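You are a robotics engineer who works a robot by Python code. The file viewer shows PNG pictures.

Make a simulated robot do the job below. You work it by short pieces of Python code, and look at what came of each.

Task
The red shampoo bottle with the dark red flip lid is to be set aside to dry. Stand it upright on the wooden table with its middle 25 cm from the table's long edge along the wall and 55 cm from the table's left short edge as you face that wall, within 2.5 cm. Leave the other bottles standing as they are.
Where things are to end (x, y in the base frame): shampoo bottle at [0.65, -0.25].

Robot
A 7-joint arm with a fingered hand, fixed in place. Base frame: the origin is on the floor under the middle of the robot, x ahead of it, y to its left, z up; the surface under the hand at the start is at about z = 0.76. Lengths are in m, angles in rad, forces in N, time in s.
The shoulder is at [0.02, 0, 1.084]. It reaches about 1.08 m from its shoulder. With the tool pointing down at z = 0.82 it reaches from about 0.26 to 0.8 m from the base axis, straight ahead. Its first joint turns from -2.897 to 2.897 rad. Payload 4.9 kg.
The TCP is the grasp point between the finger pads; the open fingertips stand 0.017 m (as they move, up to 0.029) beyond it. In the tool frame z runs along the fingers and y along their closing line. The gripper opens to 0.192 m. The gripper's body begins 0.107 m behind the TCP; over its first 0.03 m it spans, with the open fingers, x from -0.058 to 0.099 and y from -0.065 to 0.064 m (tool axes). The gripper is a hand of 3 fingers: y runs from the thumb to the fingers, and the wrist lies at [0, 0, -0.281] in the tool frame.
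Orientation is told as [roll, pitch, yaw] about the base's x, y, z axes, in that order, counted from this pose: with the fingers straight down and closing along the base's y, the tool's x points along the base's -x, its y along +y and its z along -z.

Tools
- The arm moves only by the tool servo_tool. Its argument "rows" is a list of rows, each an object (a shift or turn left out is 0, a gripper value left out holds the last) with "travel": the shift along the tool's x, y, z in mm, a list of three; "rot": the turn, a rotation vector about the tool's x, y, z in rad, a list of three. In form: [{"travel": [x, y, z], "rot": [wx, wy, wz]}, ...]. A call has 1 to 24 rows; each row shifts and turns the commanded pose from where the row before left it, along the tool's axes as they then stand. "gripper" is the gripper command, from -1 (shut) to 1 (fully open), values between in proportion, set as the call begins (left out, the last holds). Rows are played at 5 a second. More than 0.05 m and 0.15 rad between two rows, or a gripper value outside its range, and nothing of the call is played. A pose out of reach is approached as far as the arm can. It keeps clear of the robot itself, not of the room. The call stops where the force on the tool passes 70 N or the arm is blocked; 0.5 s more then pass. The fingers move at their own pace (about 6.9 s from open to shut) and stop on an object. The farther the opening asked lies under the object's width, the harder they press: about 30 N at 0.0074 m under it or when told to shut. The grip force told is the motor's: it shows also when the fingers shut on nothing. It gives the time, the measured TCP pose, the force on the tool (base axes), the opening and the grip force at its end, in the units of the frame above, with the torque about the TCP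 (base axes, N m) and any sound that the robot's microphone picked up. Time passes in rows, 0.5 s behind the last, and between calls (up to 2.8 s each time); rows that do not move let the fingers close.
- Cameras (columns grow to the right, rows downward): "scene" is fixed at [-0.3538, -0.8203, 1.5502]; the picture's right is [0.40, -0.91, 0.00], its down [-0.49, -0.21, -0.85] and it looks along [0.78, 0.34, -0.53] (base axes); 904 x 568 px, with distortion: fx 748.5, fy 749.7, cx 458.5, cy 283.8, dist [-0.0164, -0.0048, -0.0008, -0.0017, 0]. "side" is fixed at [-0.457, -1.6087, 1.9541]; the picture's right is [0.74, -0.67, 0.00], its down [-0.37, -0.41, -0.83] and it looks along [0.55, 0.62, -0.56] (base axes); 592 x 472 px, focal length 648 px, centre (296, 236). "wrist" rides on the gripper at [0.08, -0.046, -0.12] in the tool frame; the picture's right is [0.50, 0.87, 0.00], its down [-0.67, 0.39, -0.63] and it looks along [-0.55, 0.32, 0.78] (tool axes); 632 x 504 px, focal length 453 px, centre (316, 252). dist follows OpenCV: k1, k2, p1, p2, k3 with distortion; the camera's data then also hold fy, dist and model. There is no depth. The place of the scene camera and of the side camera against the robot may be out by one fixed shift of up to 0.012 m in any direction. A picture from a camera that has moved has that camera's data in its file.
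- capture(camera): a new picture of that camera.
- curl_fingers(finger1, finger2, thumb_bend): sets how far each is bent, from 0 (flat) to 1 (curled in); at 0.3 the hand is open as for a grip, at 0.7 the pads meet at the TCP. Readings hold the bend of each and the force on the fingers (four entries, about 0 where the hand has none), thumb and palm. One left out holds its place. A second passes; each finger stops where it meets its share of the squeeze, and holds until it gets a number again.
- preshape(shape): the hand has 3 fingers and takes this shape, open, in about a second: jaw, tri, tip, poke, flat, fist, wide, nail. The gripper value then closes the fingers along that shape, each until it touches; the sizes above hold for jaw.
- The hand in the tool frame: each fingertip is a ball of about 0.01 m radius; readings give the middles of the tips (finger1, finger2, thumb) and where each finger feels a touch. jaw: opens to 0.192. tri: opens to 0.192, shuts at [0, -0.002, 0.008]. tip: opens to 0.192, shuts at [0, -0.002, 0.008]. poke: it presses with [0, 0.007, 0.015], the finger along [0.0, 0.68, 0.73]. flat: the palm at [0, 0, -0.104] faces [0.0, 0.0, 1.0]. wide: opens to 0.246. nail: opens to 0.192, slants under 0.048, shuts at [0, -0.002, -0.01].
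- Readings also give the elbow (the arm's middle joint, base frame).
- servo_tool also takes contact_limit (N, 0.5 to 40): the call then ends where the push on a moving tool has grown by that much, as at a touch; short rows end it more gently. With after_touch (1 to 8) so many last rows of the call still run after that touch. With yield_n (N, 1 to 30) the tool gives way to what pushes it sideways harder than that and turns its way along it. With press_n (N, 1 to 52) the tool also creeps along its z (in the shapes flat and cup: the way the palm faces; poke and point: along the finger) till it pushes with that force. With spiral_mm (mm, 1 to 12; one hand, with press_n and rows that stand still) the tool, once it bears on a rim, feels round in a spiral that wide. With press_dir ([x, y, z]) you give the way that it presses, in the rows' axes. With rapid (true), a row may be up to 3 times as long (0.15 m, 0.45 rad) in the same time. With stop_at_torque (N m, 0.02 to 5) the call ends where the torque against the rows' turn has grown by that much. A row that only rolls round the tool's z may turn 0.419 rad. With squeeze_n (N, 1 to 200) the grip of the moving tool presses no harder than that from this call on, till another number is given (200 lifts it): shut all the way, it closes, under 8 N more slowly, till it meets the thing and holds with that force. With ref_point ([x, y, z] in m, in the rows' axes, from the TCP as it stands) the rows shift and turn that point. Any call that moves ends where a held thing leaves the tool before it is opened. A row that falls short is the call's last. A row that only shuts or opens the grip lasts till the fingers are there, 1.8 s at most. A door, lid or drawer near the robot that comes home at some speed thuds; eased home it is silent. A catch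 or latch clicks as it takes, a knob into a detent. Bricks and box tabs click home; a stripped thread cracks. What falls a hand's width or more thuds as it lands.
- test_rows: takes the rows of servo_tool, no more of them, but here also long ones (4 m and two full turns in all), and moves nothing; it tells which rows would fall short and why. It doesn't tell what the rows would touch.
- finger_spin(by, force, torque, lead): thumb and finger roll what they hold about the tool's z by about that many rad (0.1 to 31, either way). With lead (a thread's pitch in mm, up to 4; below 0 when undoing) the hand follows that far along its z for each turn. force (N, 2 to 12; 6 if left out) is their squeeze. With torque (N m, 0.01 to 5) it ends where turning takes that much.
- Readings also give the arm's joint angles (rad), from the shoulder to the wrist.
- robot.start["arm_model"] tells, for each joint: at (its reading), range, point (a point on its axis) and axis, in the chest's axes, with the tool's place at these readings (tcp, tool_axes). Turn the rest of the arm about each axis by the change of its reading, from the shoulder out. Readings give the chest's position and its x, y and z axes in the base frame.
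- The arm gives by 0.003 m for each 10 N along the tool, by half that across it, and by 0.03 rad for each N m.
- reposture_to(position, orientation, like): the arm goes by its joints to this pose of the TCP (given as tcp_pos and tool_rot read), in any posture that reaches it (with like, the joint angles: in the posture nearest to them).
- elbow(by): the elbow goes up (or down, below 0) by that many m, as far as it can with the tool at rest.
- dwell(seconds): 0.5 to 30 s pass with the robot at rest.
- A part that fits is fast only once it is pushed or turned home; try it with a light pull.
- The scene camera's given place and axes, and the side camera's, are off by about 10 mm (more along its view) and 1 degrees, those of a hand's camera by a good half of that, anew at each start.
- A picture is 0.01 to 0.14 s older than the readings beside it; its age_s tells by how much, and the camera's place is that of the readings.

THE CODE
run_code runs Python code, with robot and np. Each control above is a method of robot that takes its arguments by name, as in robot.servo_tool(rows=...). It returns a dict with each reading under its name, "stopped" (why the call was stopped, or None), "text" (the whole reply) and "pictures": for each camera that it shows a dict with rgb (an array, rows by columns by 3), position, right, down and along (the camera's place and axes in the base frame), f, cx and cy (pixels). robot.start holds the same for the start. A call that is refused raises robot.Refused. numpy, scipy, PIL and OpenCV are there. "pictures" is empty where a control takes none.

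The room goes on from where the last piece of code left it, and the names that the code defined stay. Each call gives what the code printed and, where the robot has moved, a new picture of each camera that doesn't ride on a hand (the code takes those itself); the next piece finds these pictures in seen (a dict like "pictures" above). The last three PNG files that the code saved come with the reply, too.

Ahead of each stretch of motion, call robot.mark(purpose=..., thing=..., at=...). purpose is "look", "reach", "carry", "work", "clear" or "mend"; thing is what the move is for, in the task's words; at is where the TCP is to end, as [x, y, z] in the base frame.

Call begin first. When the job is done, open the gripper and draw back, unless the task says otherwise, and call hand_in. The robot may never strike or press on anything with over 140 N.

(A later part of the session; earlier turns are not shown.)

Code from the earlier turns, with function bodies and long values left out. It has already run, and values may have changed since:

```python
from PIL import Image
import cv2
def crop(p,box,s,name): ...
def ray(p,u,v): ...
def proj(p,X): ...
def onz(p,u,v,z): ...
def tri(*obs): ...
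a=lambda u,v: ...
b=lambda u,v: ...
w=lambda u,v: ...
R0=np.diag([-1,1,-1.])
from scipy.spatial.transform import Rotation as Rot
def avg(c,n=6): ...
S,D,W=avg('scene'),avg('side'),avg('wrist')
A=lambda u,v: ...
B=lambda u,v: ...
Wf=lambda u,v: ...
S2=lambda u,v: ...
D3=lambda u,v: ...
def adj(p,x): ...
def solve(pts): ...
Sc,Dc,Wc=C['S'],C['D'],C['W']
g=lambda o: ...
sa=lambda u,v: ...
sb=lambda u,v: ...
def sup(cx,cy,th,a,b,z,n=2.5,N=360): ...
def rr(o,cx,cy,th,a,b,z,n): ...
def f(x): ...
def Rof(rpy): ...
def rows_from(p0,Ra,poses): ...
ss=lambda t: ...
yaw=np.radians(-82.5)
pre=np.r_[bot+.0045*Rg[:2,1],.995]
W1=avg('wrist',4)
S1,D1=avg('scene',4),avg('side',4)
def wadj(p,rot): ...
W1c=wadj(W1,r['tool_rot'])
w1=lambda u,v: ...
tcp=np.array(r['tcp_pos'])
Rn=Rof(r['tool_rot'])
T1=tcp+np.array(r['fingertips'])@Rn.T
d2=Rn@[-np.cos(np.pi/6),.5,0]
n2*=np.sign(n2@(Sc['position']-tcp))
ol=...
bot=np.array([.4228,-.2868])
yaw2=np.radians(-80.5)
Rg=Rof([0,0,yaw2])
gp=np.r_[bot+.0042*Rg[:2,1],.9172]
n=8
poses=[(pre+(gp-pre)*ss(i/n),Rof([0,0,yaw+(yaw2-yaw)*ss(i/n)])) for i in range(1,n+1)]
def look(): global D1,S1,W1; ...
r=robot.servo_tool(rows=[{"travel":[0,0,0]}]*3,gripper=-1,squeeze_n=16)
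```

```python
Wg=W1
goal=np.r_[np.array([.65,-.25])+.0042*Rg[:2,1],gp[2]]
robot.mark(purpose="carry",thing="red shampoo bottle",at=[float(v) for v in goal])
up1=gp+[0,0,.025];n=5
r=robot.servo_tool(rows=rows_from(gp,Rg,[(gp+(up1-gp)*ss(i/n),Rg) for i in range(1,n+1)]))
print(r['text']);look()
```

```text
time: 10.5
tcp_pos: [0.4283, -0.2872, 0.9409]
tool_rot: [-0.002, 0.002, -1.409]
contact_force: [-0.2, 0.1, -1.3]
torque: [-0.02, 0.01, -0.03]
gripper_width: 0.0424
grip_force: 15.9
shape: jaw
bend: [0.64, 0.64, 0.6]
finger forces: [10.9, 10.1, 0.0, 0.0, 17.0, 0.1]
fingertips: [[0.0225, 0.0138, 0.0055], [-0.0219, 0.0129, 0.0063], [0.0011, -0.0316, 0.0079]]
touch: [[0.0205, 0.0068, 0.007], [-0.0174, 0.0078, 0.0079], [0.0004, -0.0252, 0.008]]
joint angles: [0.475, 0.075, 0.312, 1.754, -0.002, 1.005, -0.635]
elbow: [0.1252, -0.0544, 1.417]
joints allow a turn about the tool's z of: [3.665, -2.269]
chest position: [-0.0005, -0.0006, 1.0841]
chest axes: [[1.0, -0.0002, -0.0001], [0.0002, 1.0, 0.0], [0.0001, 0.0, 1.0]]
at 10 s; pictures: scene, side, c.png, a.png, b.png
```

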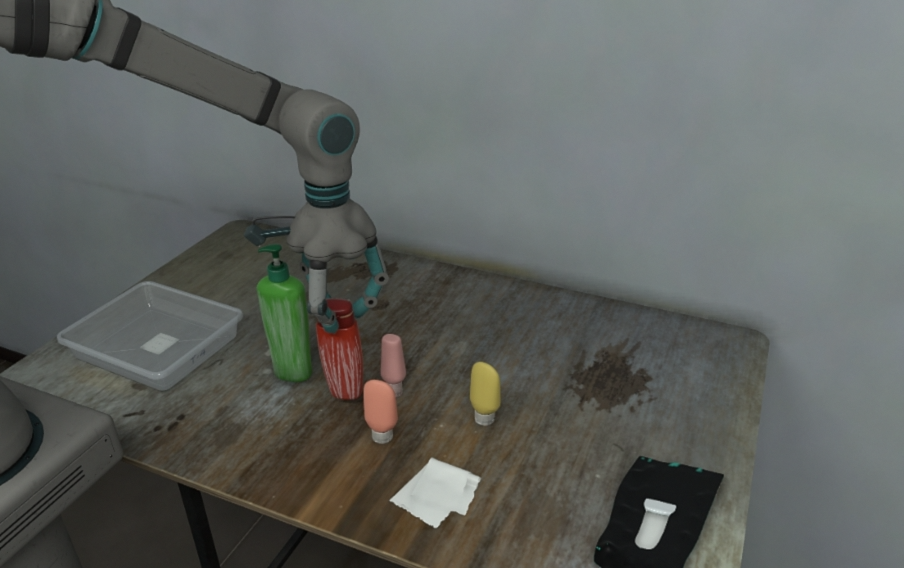

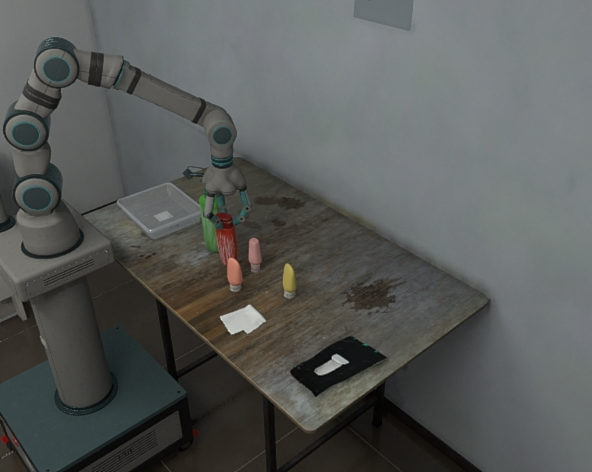

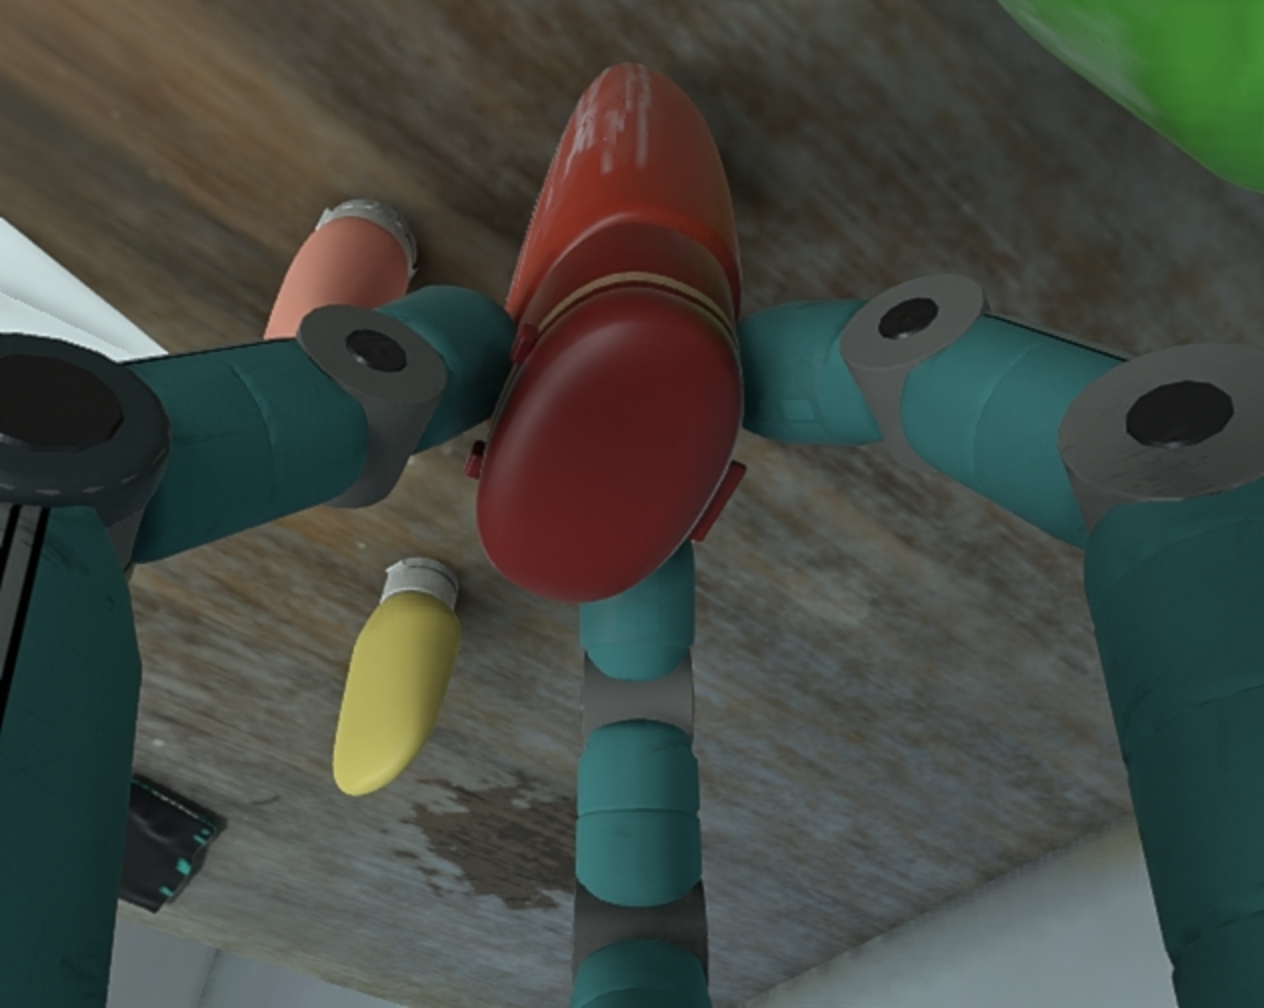

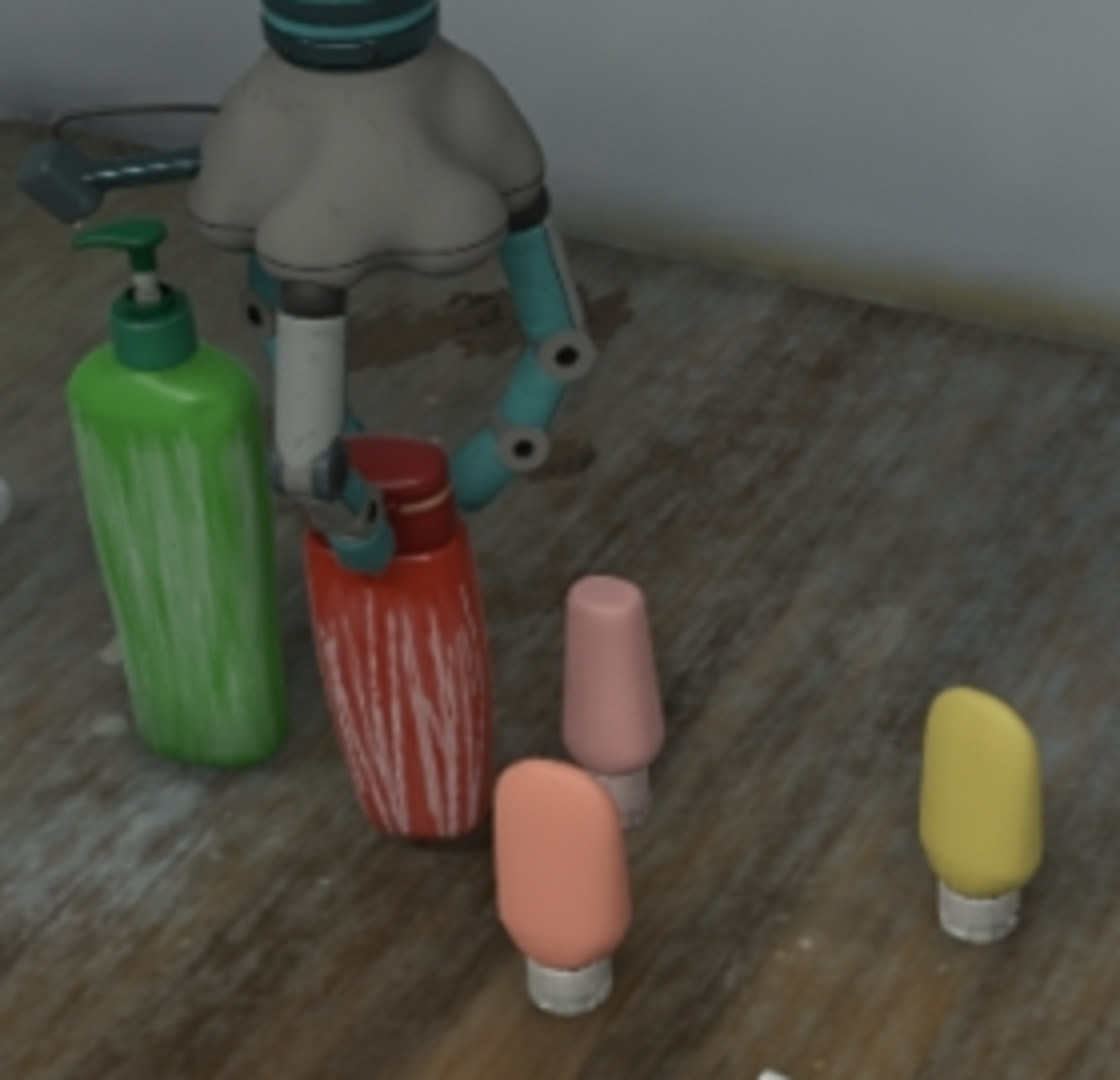

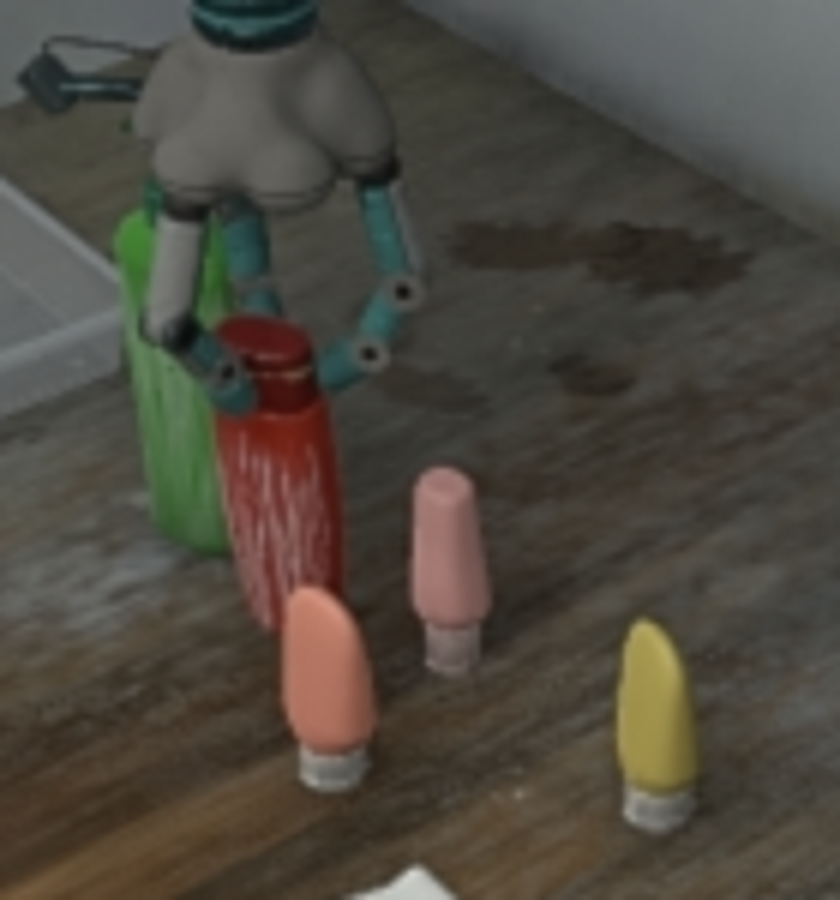

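```python
Wl=W1;Sl=S1;Dl=D1
rr_=robot.capture(camera='wrist');print(rr_['text'])
look()
def flow(Pa,Pb,pts):
    ga,gb=[cv2.cvtColor(p['rgb'],cv2.COLOR_RGB2GRAY) for p in(Pa,Pb)]
    q=np.float32(pts).reshape(-1,1,2)/2-.5
    n,st,e=cv2.calcOpticalFlowPyrLK(ga,gb,q,None,winSize=(15,15),maxLevel=2)
    return (n-q)[:,0].round(2)
print(flow(Wl,W1,[(524,342),(476,460),(738,468),(630,278),(608,160),(630,68)]))
crop(S1,(300,285,400,415),9,"a.png");crop(D1,(200,200,260,280),14,"b.png")
```

```text
taken
[[ 0.07 -0.09]
 [-0.09  0.21]
 [ 0.08 -0.09]
 [-0.55  0.03]
 [-0.01 -0.32]
 [ 0.12  0.36]]
at 10 s; pictures: c.png, a.png, b.png
```

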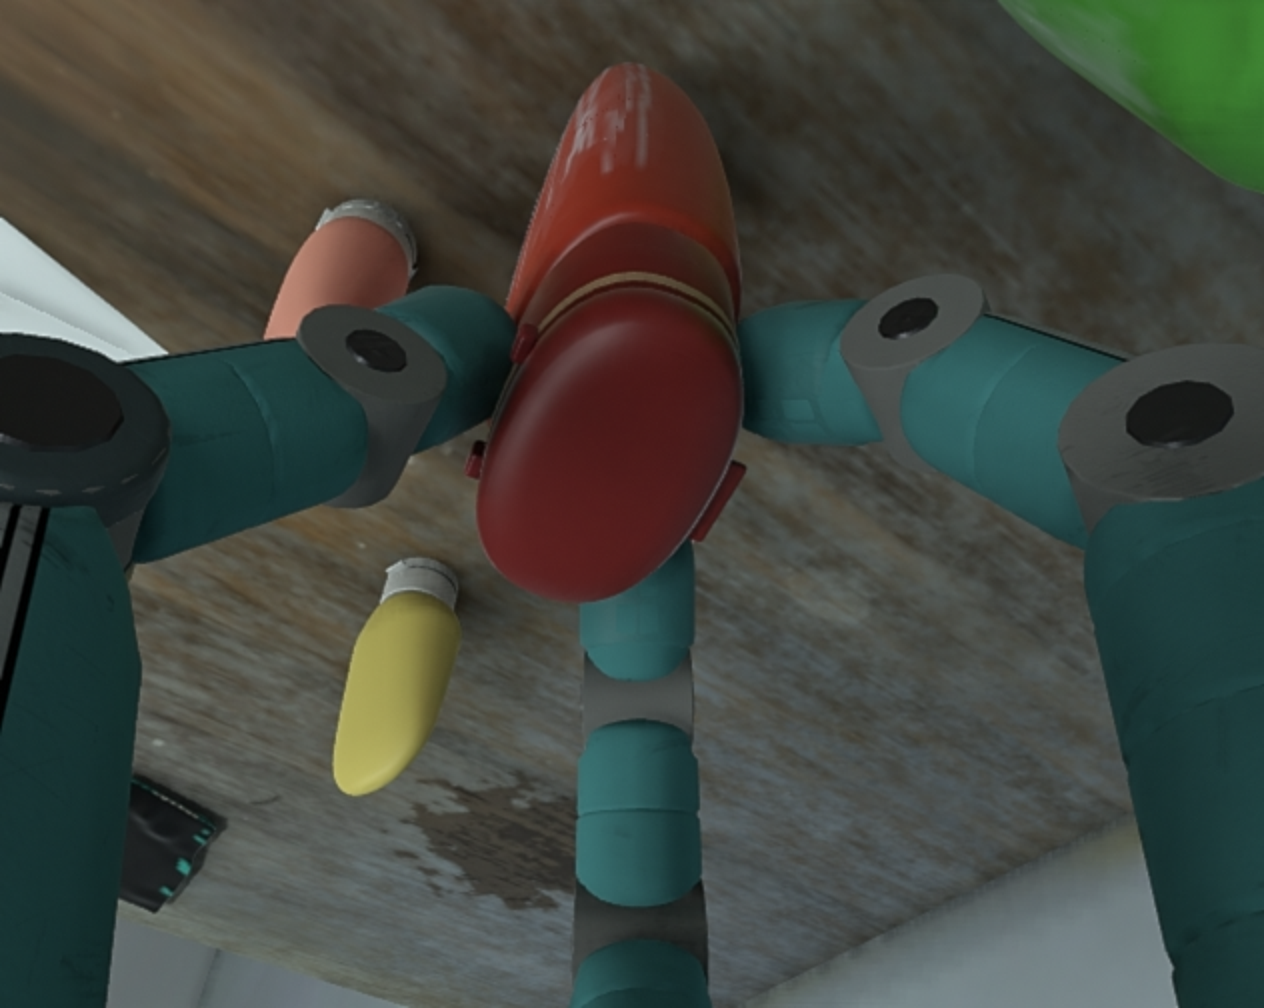

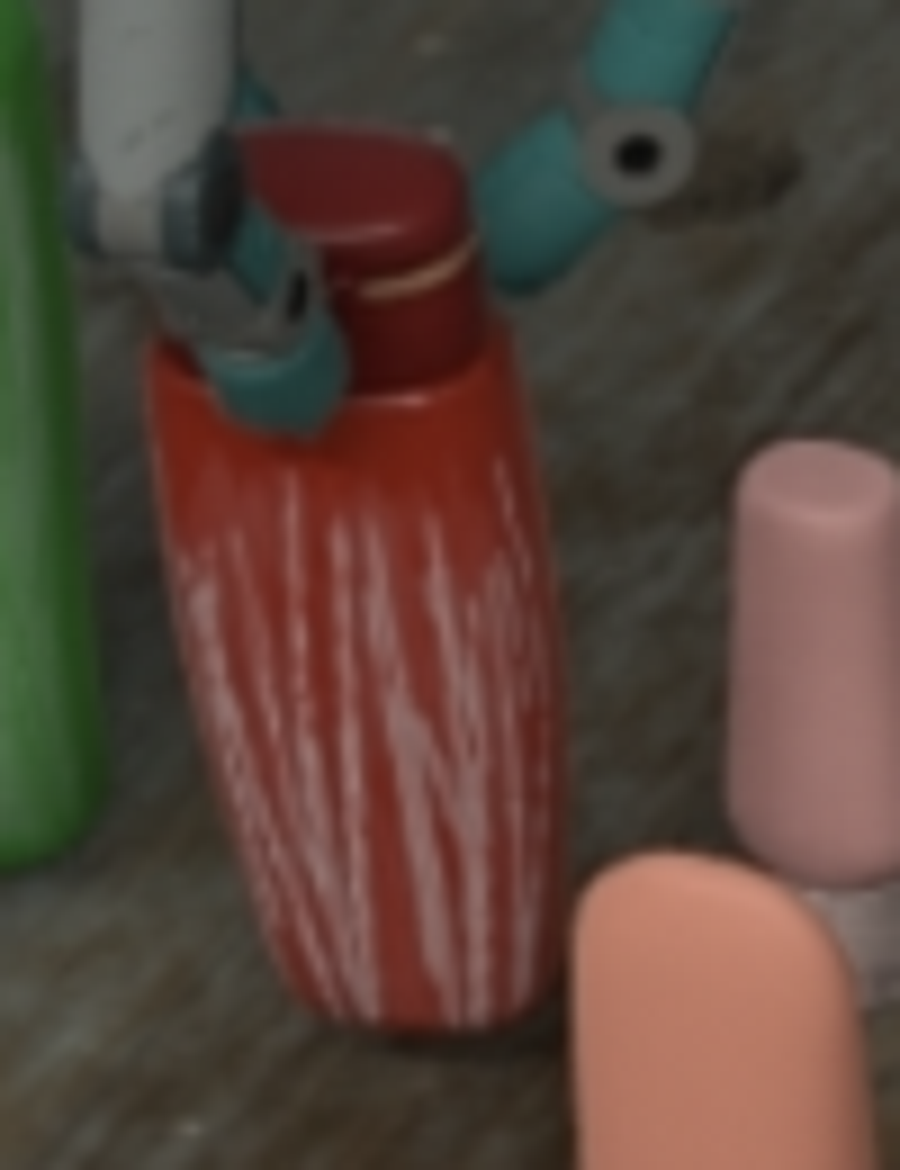

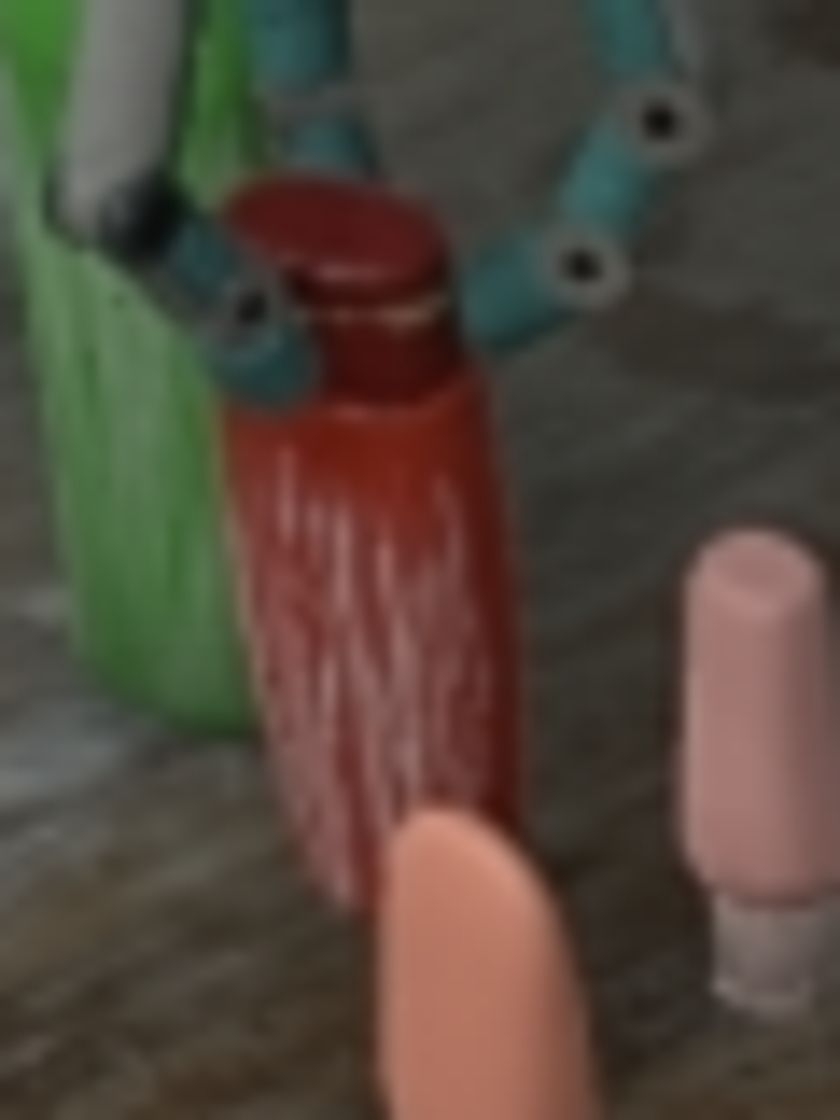

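```python
r=robot.dwell(seconds=1.0);print(r['text'])
W1=avg('wrist',4)
print(flow(Wl,W1,[(524,342),(476,460),(738,468),(630,278),(608,160),(630,68)]))
crop(W1,(0,0,632,504),2,'c.png')
```

```text
time: 11.5
tcp_pos: [0.4283, -0.2872, 0.9408]
tool_rot: [-0.002, 0.002, -1.409]
contact_force: [0.0, 0.5, -0.6]
mean force: [-0.05, 0.32, -1.41]
torque: [-0.03, -0.01, 0.01]
gripper_width: 0.0423
grip_force: 16.2
shape: jaw
bend: [0.64, 0.64, 0.6]
finger forces: [11.0, 9.3, 0.0, 0.0, 17.7, 0.0]
fingertips: [[0.0225, 0.0138, 0.0055], [-0.0214, 0.0126, 0.0059], [0.0011, -0.0316, 0.0079]]
touch: [[0.0202, 0.0076, 0.007], [-0.0181, 0.0069, 0.0076], [0.0017, -0.0252, 0.0075]]
joint angles: [0.475, 0.075, 0.312, 1.754, 0.0, 1.005, -0.635]
elbow: [0.1252, -0.0544, 1.417]
chest position: [-0.0005, -0.0006, 1.0841]
chest axes: [[1.0, -0.0002, -0.0001], [0.0002, 1.0, 0.0], [0.0001, 0.0, 1.0]]
[[-0.59  0.18]
 [-0.63 -0.35]
 [-0.87  0.28]
 [ 0.39  0.27]
 [-0.3  -0.38]
 [-0.3  -2.01]]
at 11 s; pictures: scene, side, c.png
```

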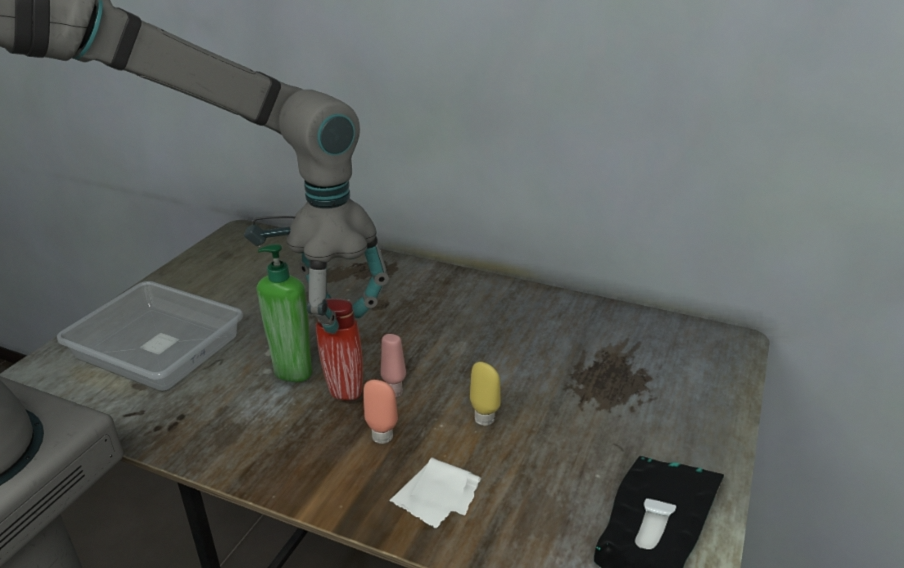

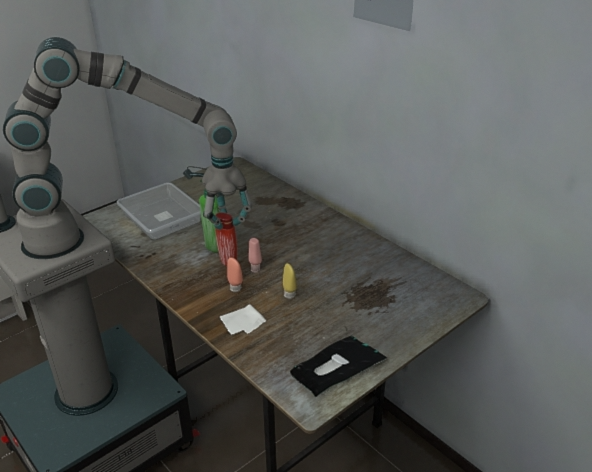

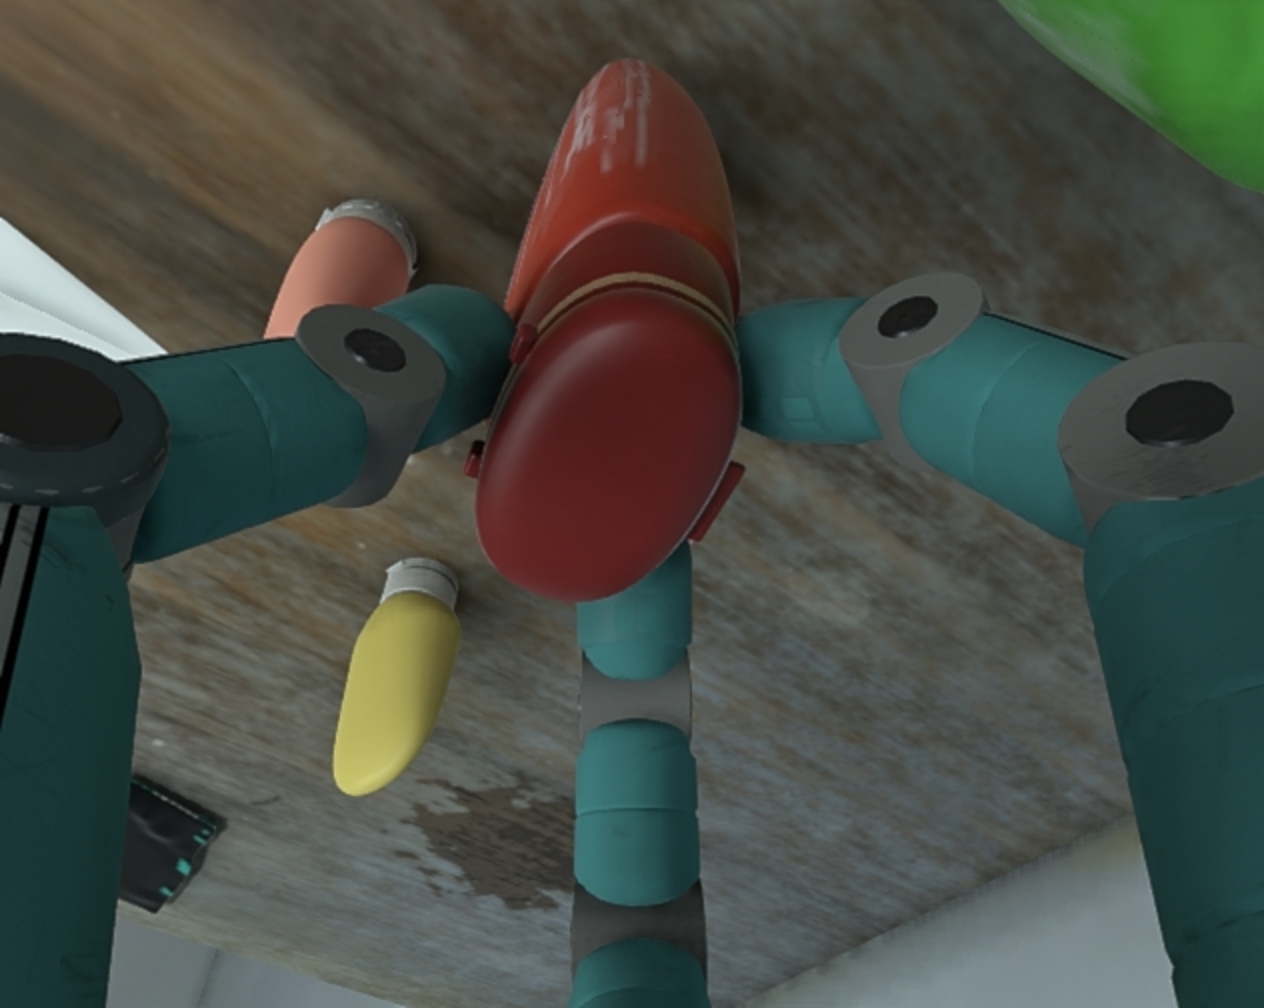

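```python
from scipy.interpolate import PchipInterpolator
axb=np.array([-.033,.021,1]);axb/=np.linalg.norm(axb);rv=np.cross(axb,[0,0,1])
hov=np.array([.6585,-.253,.937])
way=np.array([up1,[.430,-.277,.975],[.445,-.267,.996],[.48,-.262,1.003],[.54,-.259,.998],[.61,-.255,.977],[.648,-.2535,.954],hov])
L=np.r_[0,np.cumsum(np.linalg.norm(np.diff(way,axis=0),axis=1))];sp=PchipInterpolator(L/L[-1],way)
n=24
poses=[(sp(ss(i/n)),Rot.from_rotvec(rv*ss(i/n)).as_matrix()@Rg) for i in range(1,n+1)]
Rh=poses[-1][1]
cl=[]
for q,Q in poses:
    E=sup(q[0]-.006,q[1]+.001,np.radians(102),.036,.023,0,2.2)[:,:2]
    cl.append((np.linalg.norm(E-[.4795,-.341],axis=1).min()-.021,-.201-E[:,1].max()))
print(np.min(cl,0));assert np.min(cl)>.015
rows=rows_from(up1,Rg,poses);t=robot.test_rows(rows=rows)['text'];print(t);assert 'every row is in reach' in t
robot.mark(purpose="carry",thing="red shampoo bottle",at=[.6585,-.253,.917])
r=robot.servo_tool(rows=rows);print(r['text'])
look()
print(flow(Wl,W1,[(524,342),(476,460),(738,468),(630,278),(608,160),(630,68)]))
crop(S1,(350,215,450,345),9,"a.png");crop(D1,(245,175,305,255),14,"b.png")
```

```text
[0.02329363 0.01529552]
every row is in reach
fingertips at the last pose, as now bent (base frame): [[0.668, -0.228, 0.932], [0.674, -0.273, 0.93], [0.627, -0.259, 0.931]]
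time: 16.9
tcp_pos: [0.6602, -0.2527, 0.9368]
tool_rot: [-0.027, 0.027, -1.409]
contact_force: [0.5, 0.0, -1.3]
torque: [0.02, 0.01, -0.01]
gripper_width: 0.0428
grip_force: 16.2
shape: jaw
bend: [0.64, 0.64, 0.6]
finger forces: [10.6, 8.8, 0.0, 0.0, 18.3, 0.1]
fingertips: [[0.0225, 0.0138, 0.0055], [-0.0232, 0.0119, 0.0062], [0.0011, -0.0316, 0.0079]]
touch: [[0.0193, 0.0059, 0.0071], [-0.018, 0.0061, 0.0067], [0.0013, -0.026, 0.0086]]
joint angles: [0.284, 0.714, 0.147, 1.019, 0.016, 1.299, -0.45]
elbow: [0.2874, -0.0807, 1.3084]
joints allow a turn about the tool's z of: [3.316, -2.443]
chest position: [-0.0005, -0.0007, 1.0841]
chest axes: [[1.0, -0.0002, -0.0002], [0.0002, 1.0, 0.0001], [0.0002, -0.0001, 1.0]]
[[-0.66  0.44]
 [-1.3   0.1 ]
 [-1.23  0.53]
 [-1.59  1.16]
 [-1.78 -1.9 ]
 [-2.94 -4.81]]
at 17 s; pictures: scene, side, c.png, a.png, b.png
```

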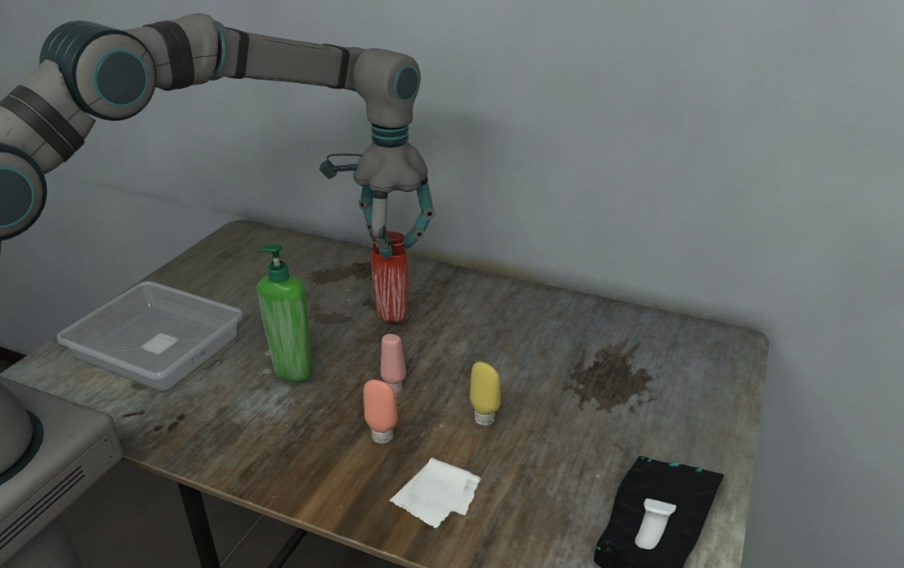

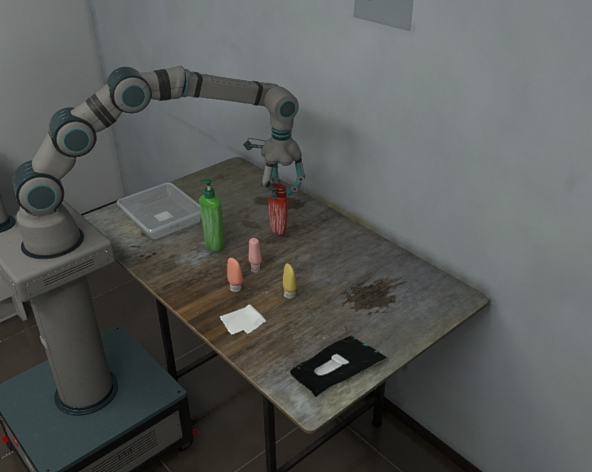

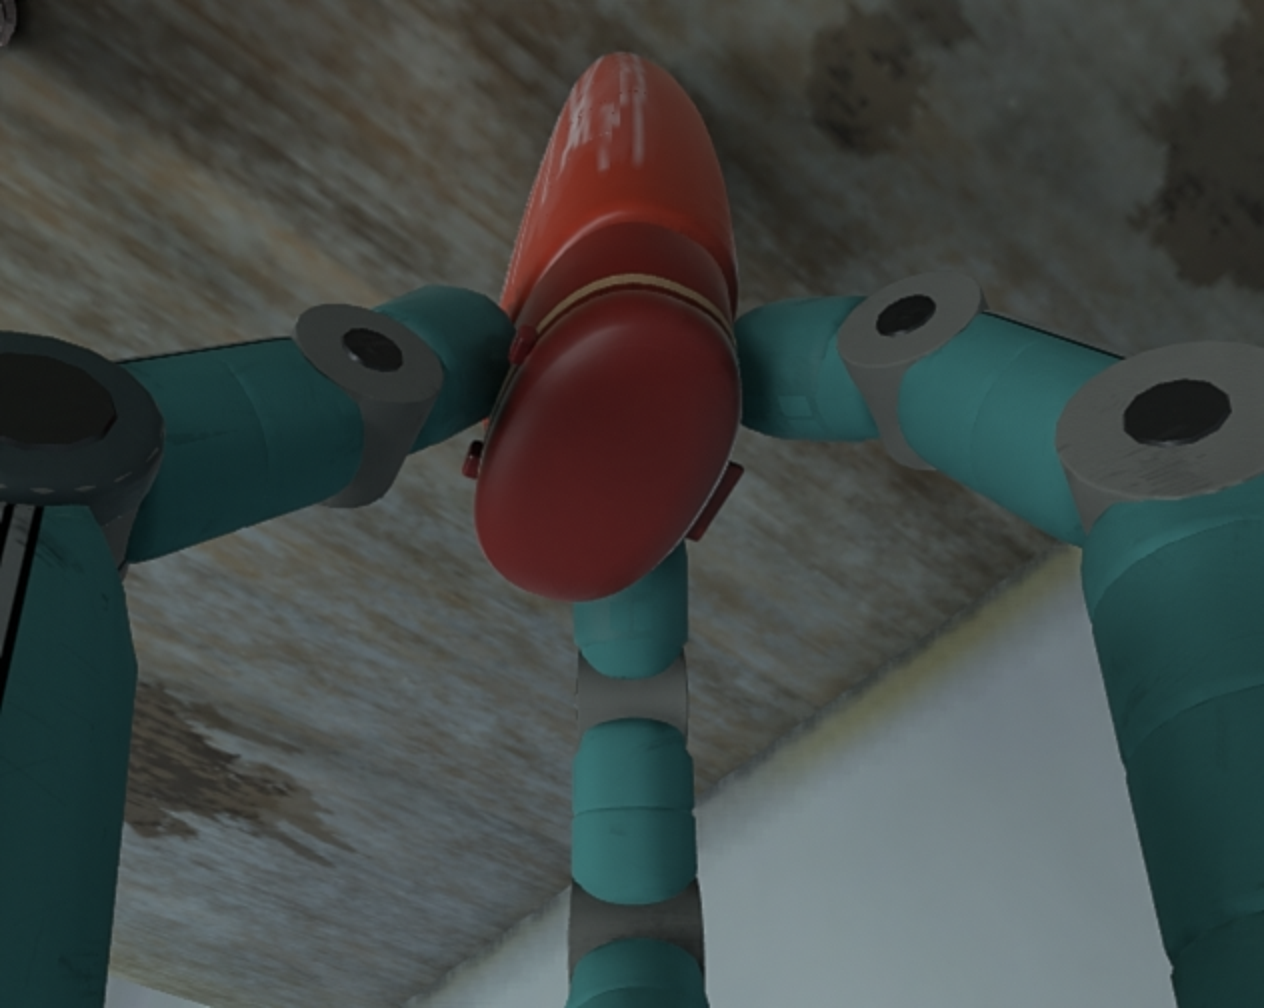

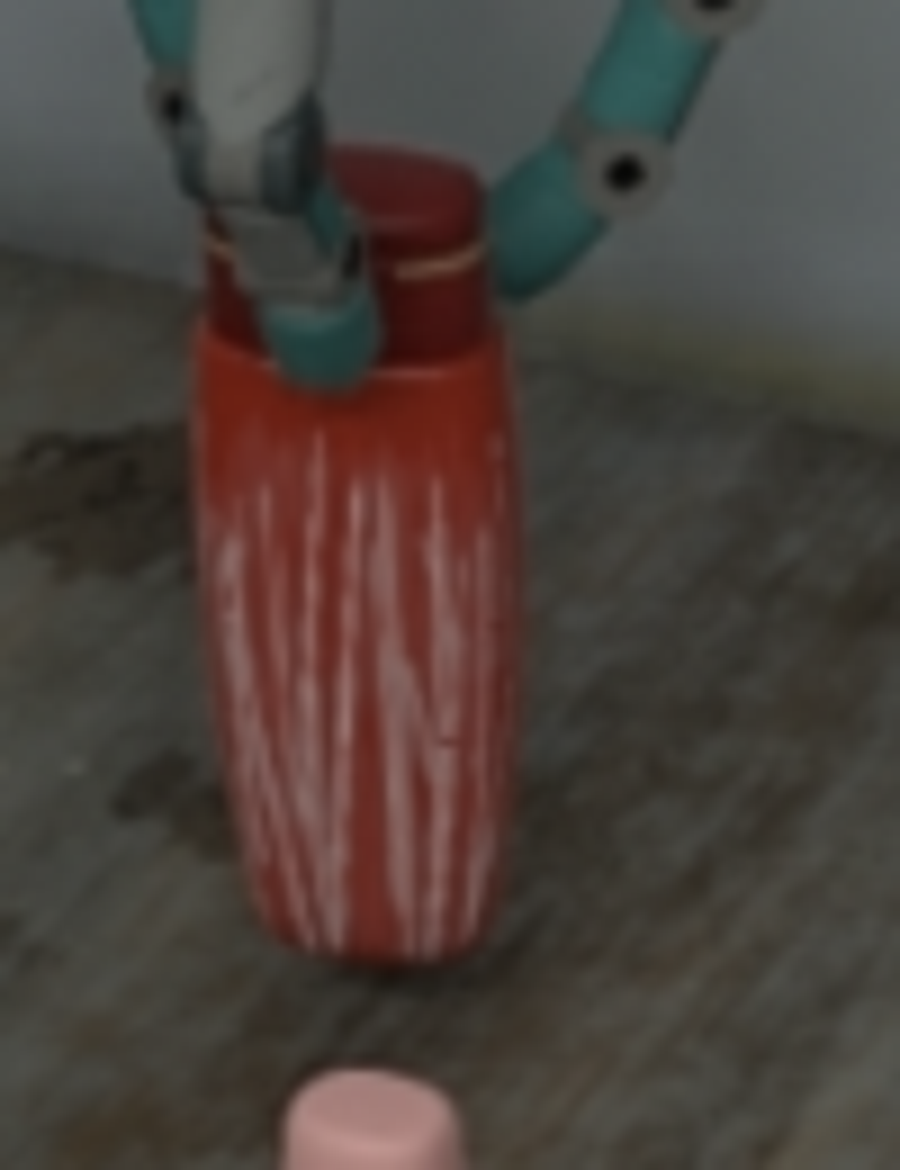

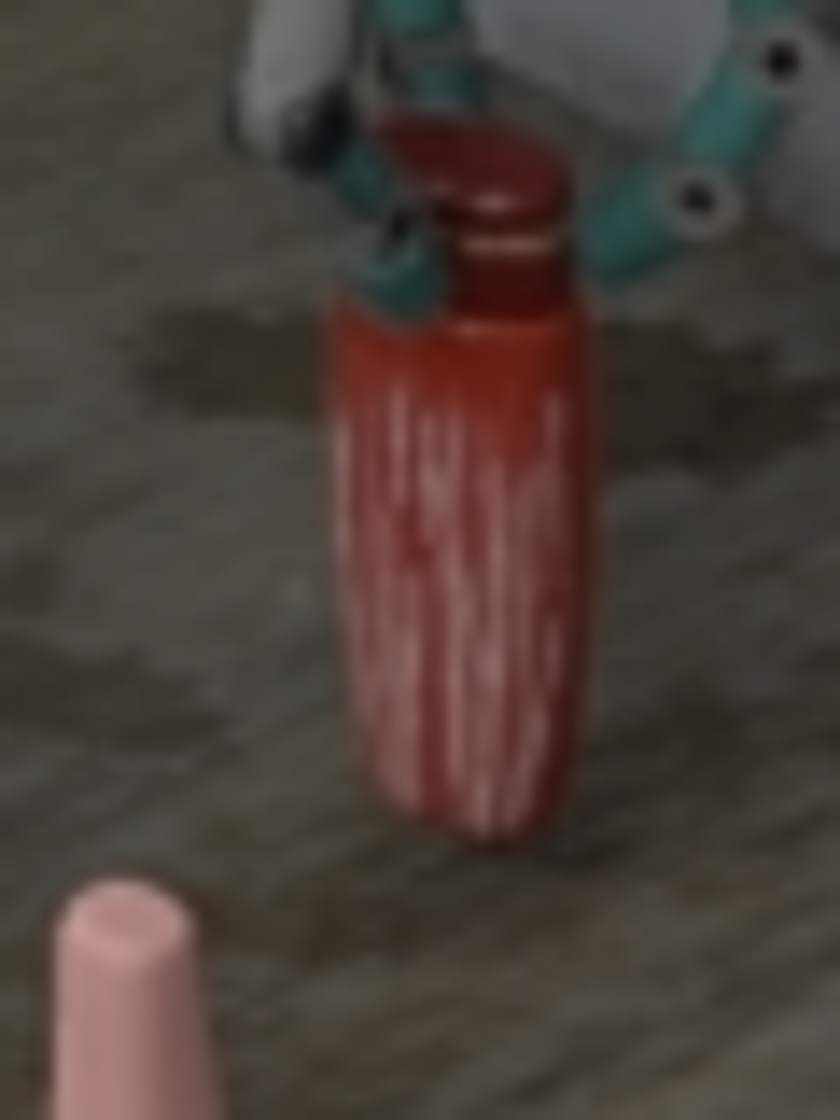

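```python
W1c=wadj(W1,r['tool_rot'])
sa2=lambda u,v:(Sc,350+u/9-.5,215+v/9-.5)
print('cap centre',onz(*w1(608,432),.948))
print('base tip, wrist',onz(*w1(621,52),.781),' base front, scene',onz(*sa2(380,962),.78))
for z in (.78,.80,.86,.92,.948):
    X=[.651,-.2495,z];print(z,((proj(Sc,X)[0]-[350,215]+.5)*9).round(),((proj(Dc,X)[0]-[245,175]+.5)*14).round())
def overlay(p,pc,box,s,name,c,dz,th=np.radians(106)):
    im=np.array(Image.fromarray(p['rgb']).crop(box).resize(((box[2]-box[0])*s,(box[3]-box[1])*s),Image.BICUBIC))
    for a_,b_,z in[(.0245,.016,.761),(.031,.0205,.900),(.0285,.018,.9205)]:
        q=(proj(pc,sup(c[0],c[1],th,a_,b_,z+dz,2.15))-box[:2]+.5)*s
        cv2.polylines(im,[q.round().astype(np.int32)],True,(0,255,255),1)
    Image.fromarray(im).save(name)
c=[.651,-.2495]
overlay(S1,Sc,(350,215,450,345),9,'a.png',c,.02);overlay(D1,Dc,(245,175,305,255),14,'b.png',c,.02);overlay(W1,W1c,(200,0,420,320),3,'c.png',c,.02)
```

```text
cap centre [ 0.64450355 -0.24482191  0.948     ]
base tip, wrist [ 0.63155309 -0.22902531  0.781     ]  base front, scene [ 0.63329722 -0.25835265  0.78      ]
0.78 [381. 907.] [476. 783.]
0.8 [376. 826.] [474. 712.]
0.86 [361. 573.] [468. 492.]
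0.92 [345. 309.] [461. 265.]
0.948 [337. 181.] [458. 156.]
at 17 s; pictures: a.png, b.png, c.png
```

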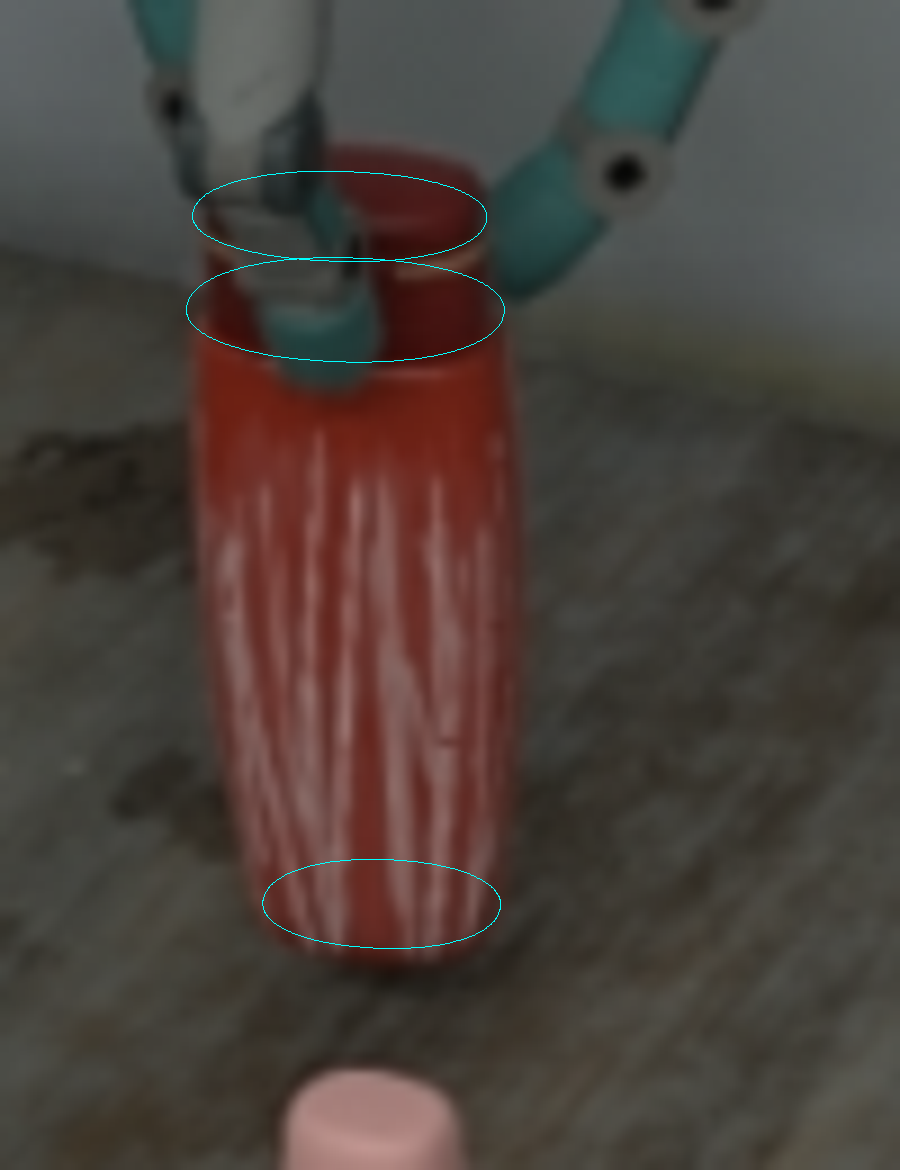

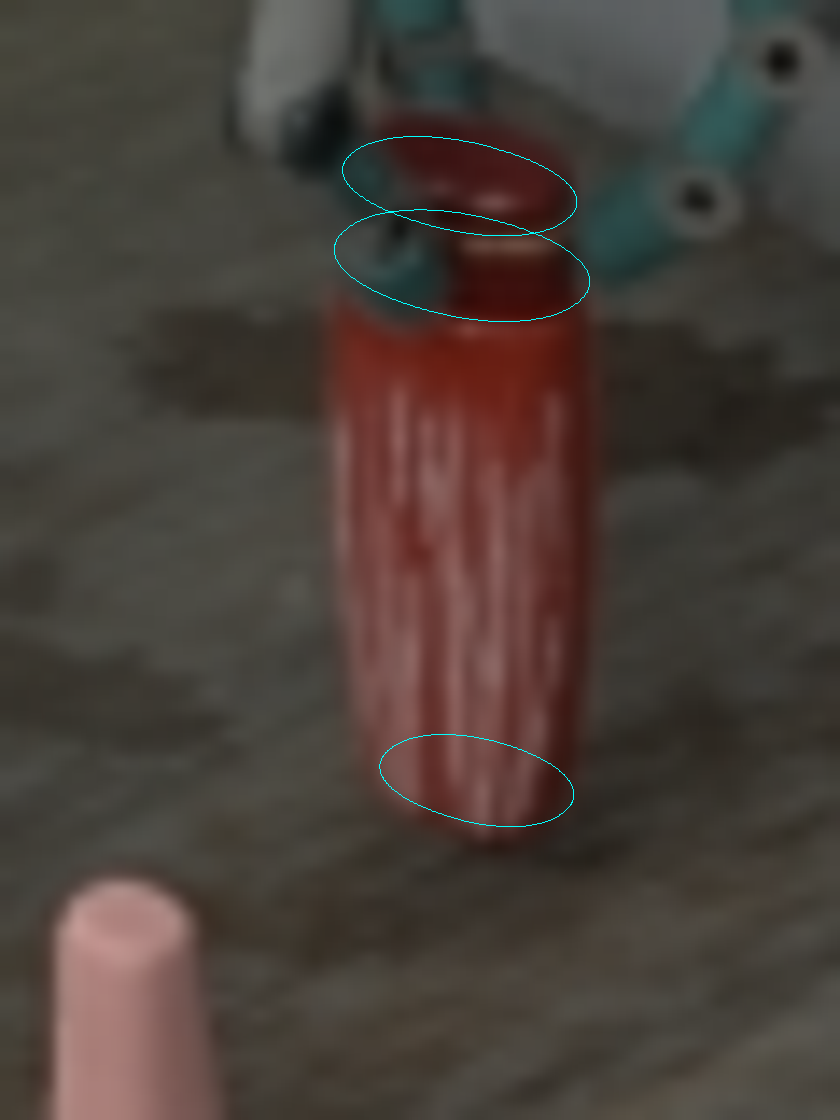

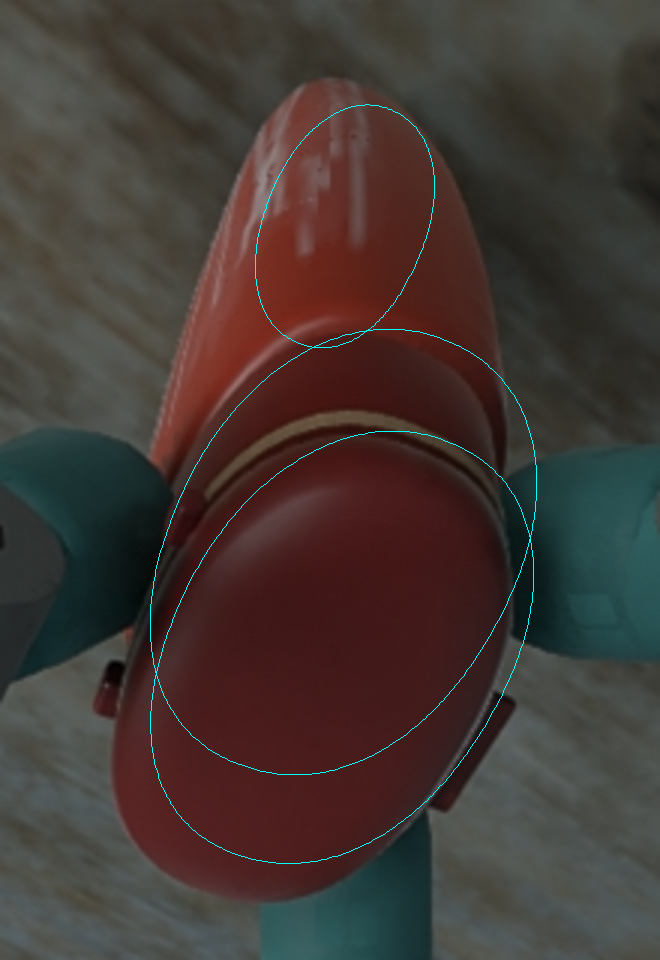

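```python
zs=[.932,.927,.923,.920,.918,.9165,.915,.9135,.912]
poses=[(np.r_[hov[:2]+np.array([.003,.001])*min(1,(i+1)/3),z],Rh) for i,z in enumerate(zs)]
robot.mark(purpose="carry",thing="red shampoo bottle",at=[.6615,-.252,.916])
r=robot.servo_tool(rows=rows_from(hov,Rh,poses),contact_limit=2.5)
print(r['text']);look()
overlay(S1,Sc,(350,215,450,345),9,'a.png',[.65,-.25],0);overlay(D1,Dc,(245,175,305,255),14,'b.png',[.65,-.25],0)
```

```text
time: 18.7
tcp_pos: [0.6622, -0.2535, 0.9184]
tool_rot: [-0.027, 0.027, -1.409]
contact_force: [0.7, -0.2, -1.3]
torque: [0.02, 0.01, 0.02]
gripper_width: 0.0428
grip_force: 16.5
shape: jaw
bend: [0.64, 0.64, 0.6]
finger forces: [10.7, 8.7, 0.1, 0.0, 18.3, 0.1]
fingertips: [[0.0225, 0.0138, 0.0055], [-0.0232, 0.0119, 0.0062], [0.0011, -0.0316, 0.0079]]
touch: [[0.0206, 0.0062, 0.0064], [-0.0184, 0.0056, 0.0071], [0.0011, -0.0258, 0.0078]]
joint angles: [0.283, 0.735, 0.155, 1.012, 0.016, 1.274, -0.449]
elbow: [0.2945, -0.0777, 1.3014]
joints allow a turn about the tool's z of: [3.316, -2.443]
chest position: [-0.0005, -0.0006, 1.0841]
chest axes: [[1.0, -0.0002, -0.0001], [0.0002, 1.0, 0.0], [0.0001, 0.0, 1.0]]
stopped in row 7: the force on the tool changed by as much as was asked; the commanded pose now lies on the row's line, as far along as the tool got
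at 19 s; pictures: scene, side, c.png, a.png, b.png
```

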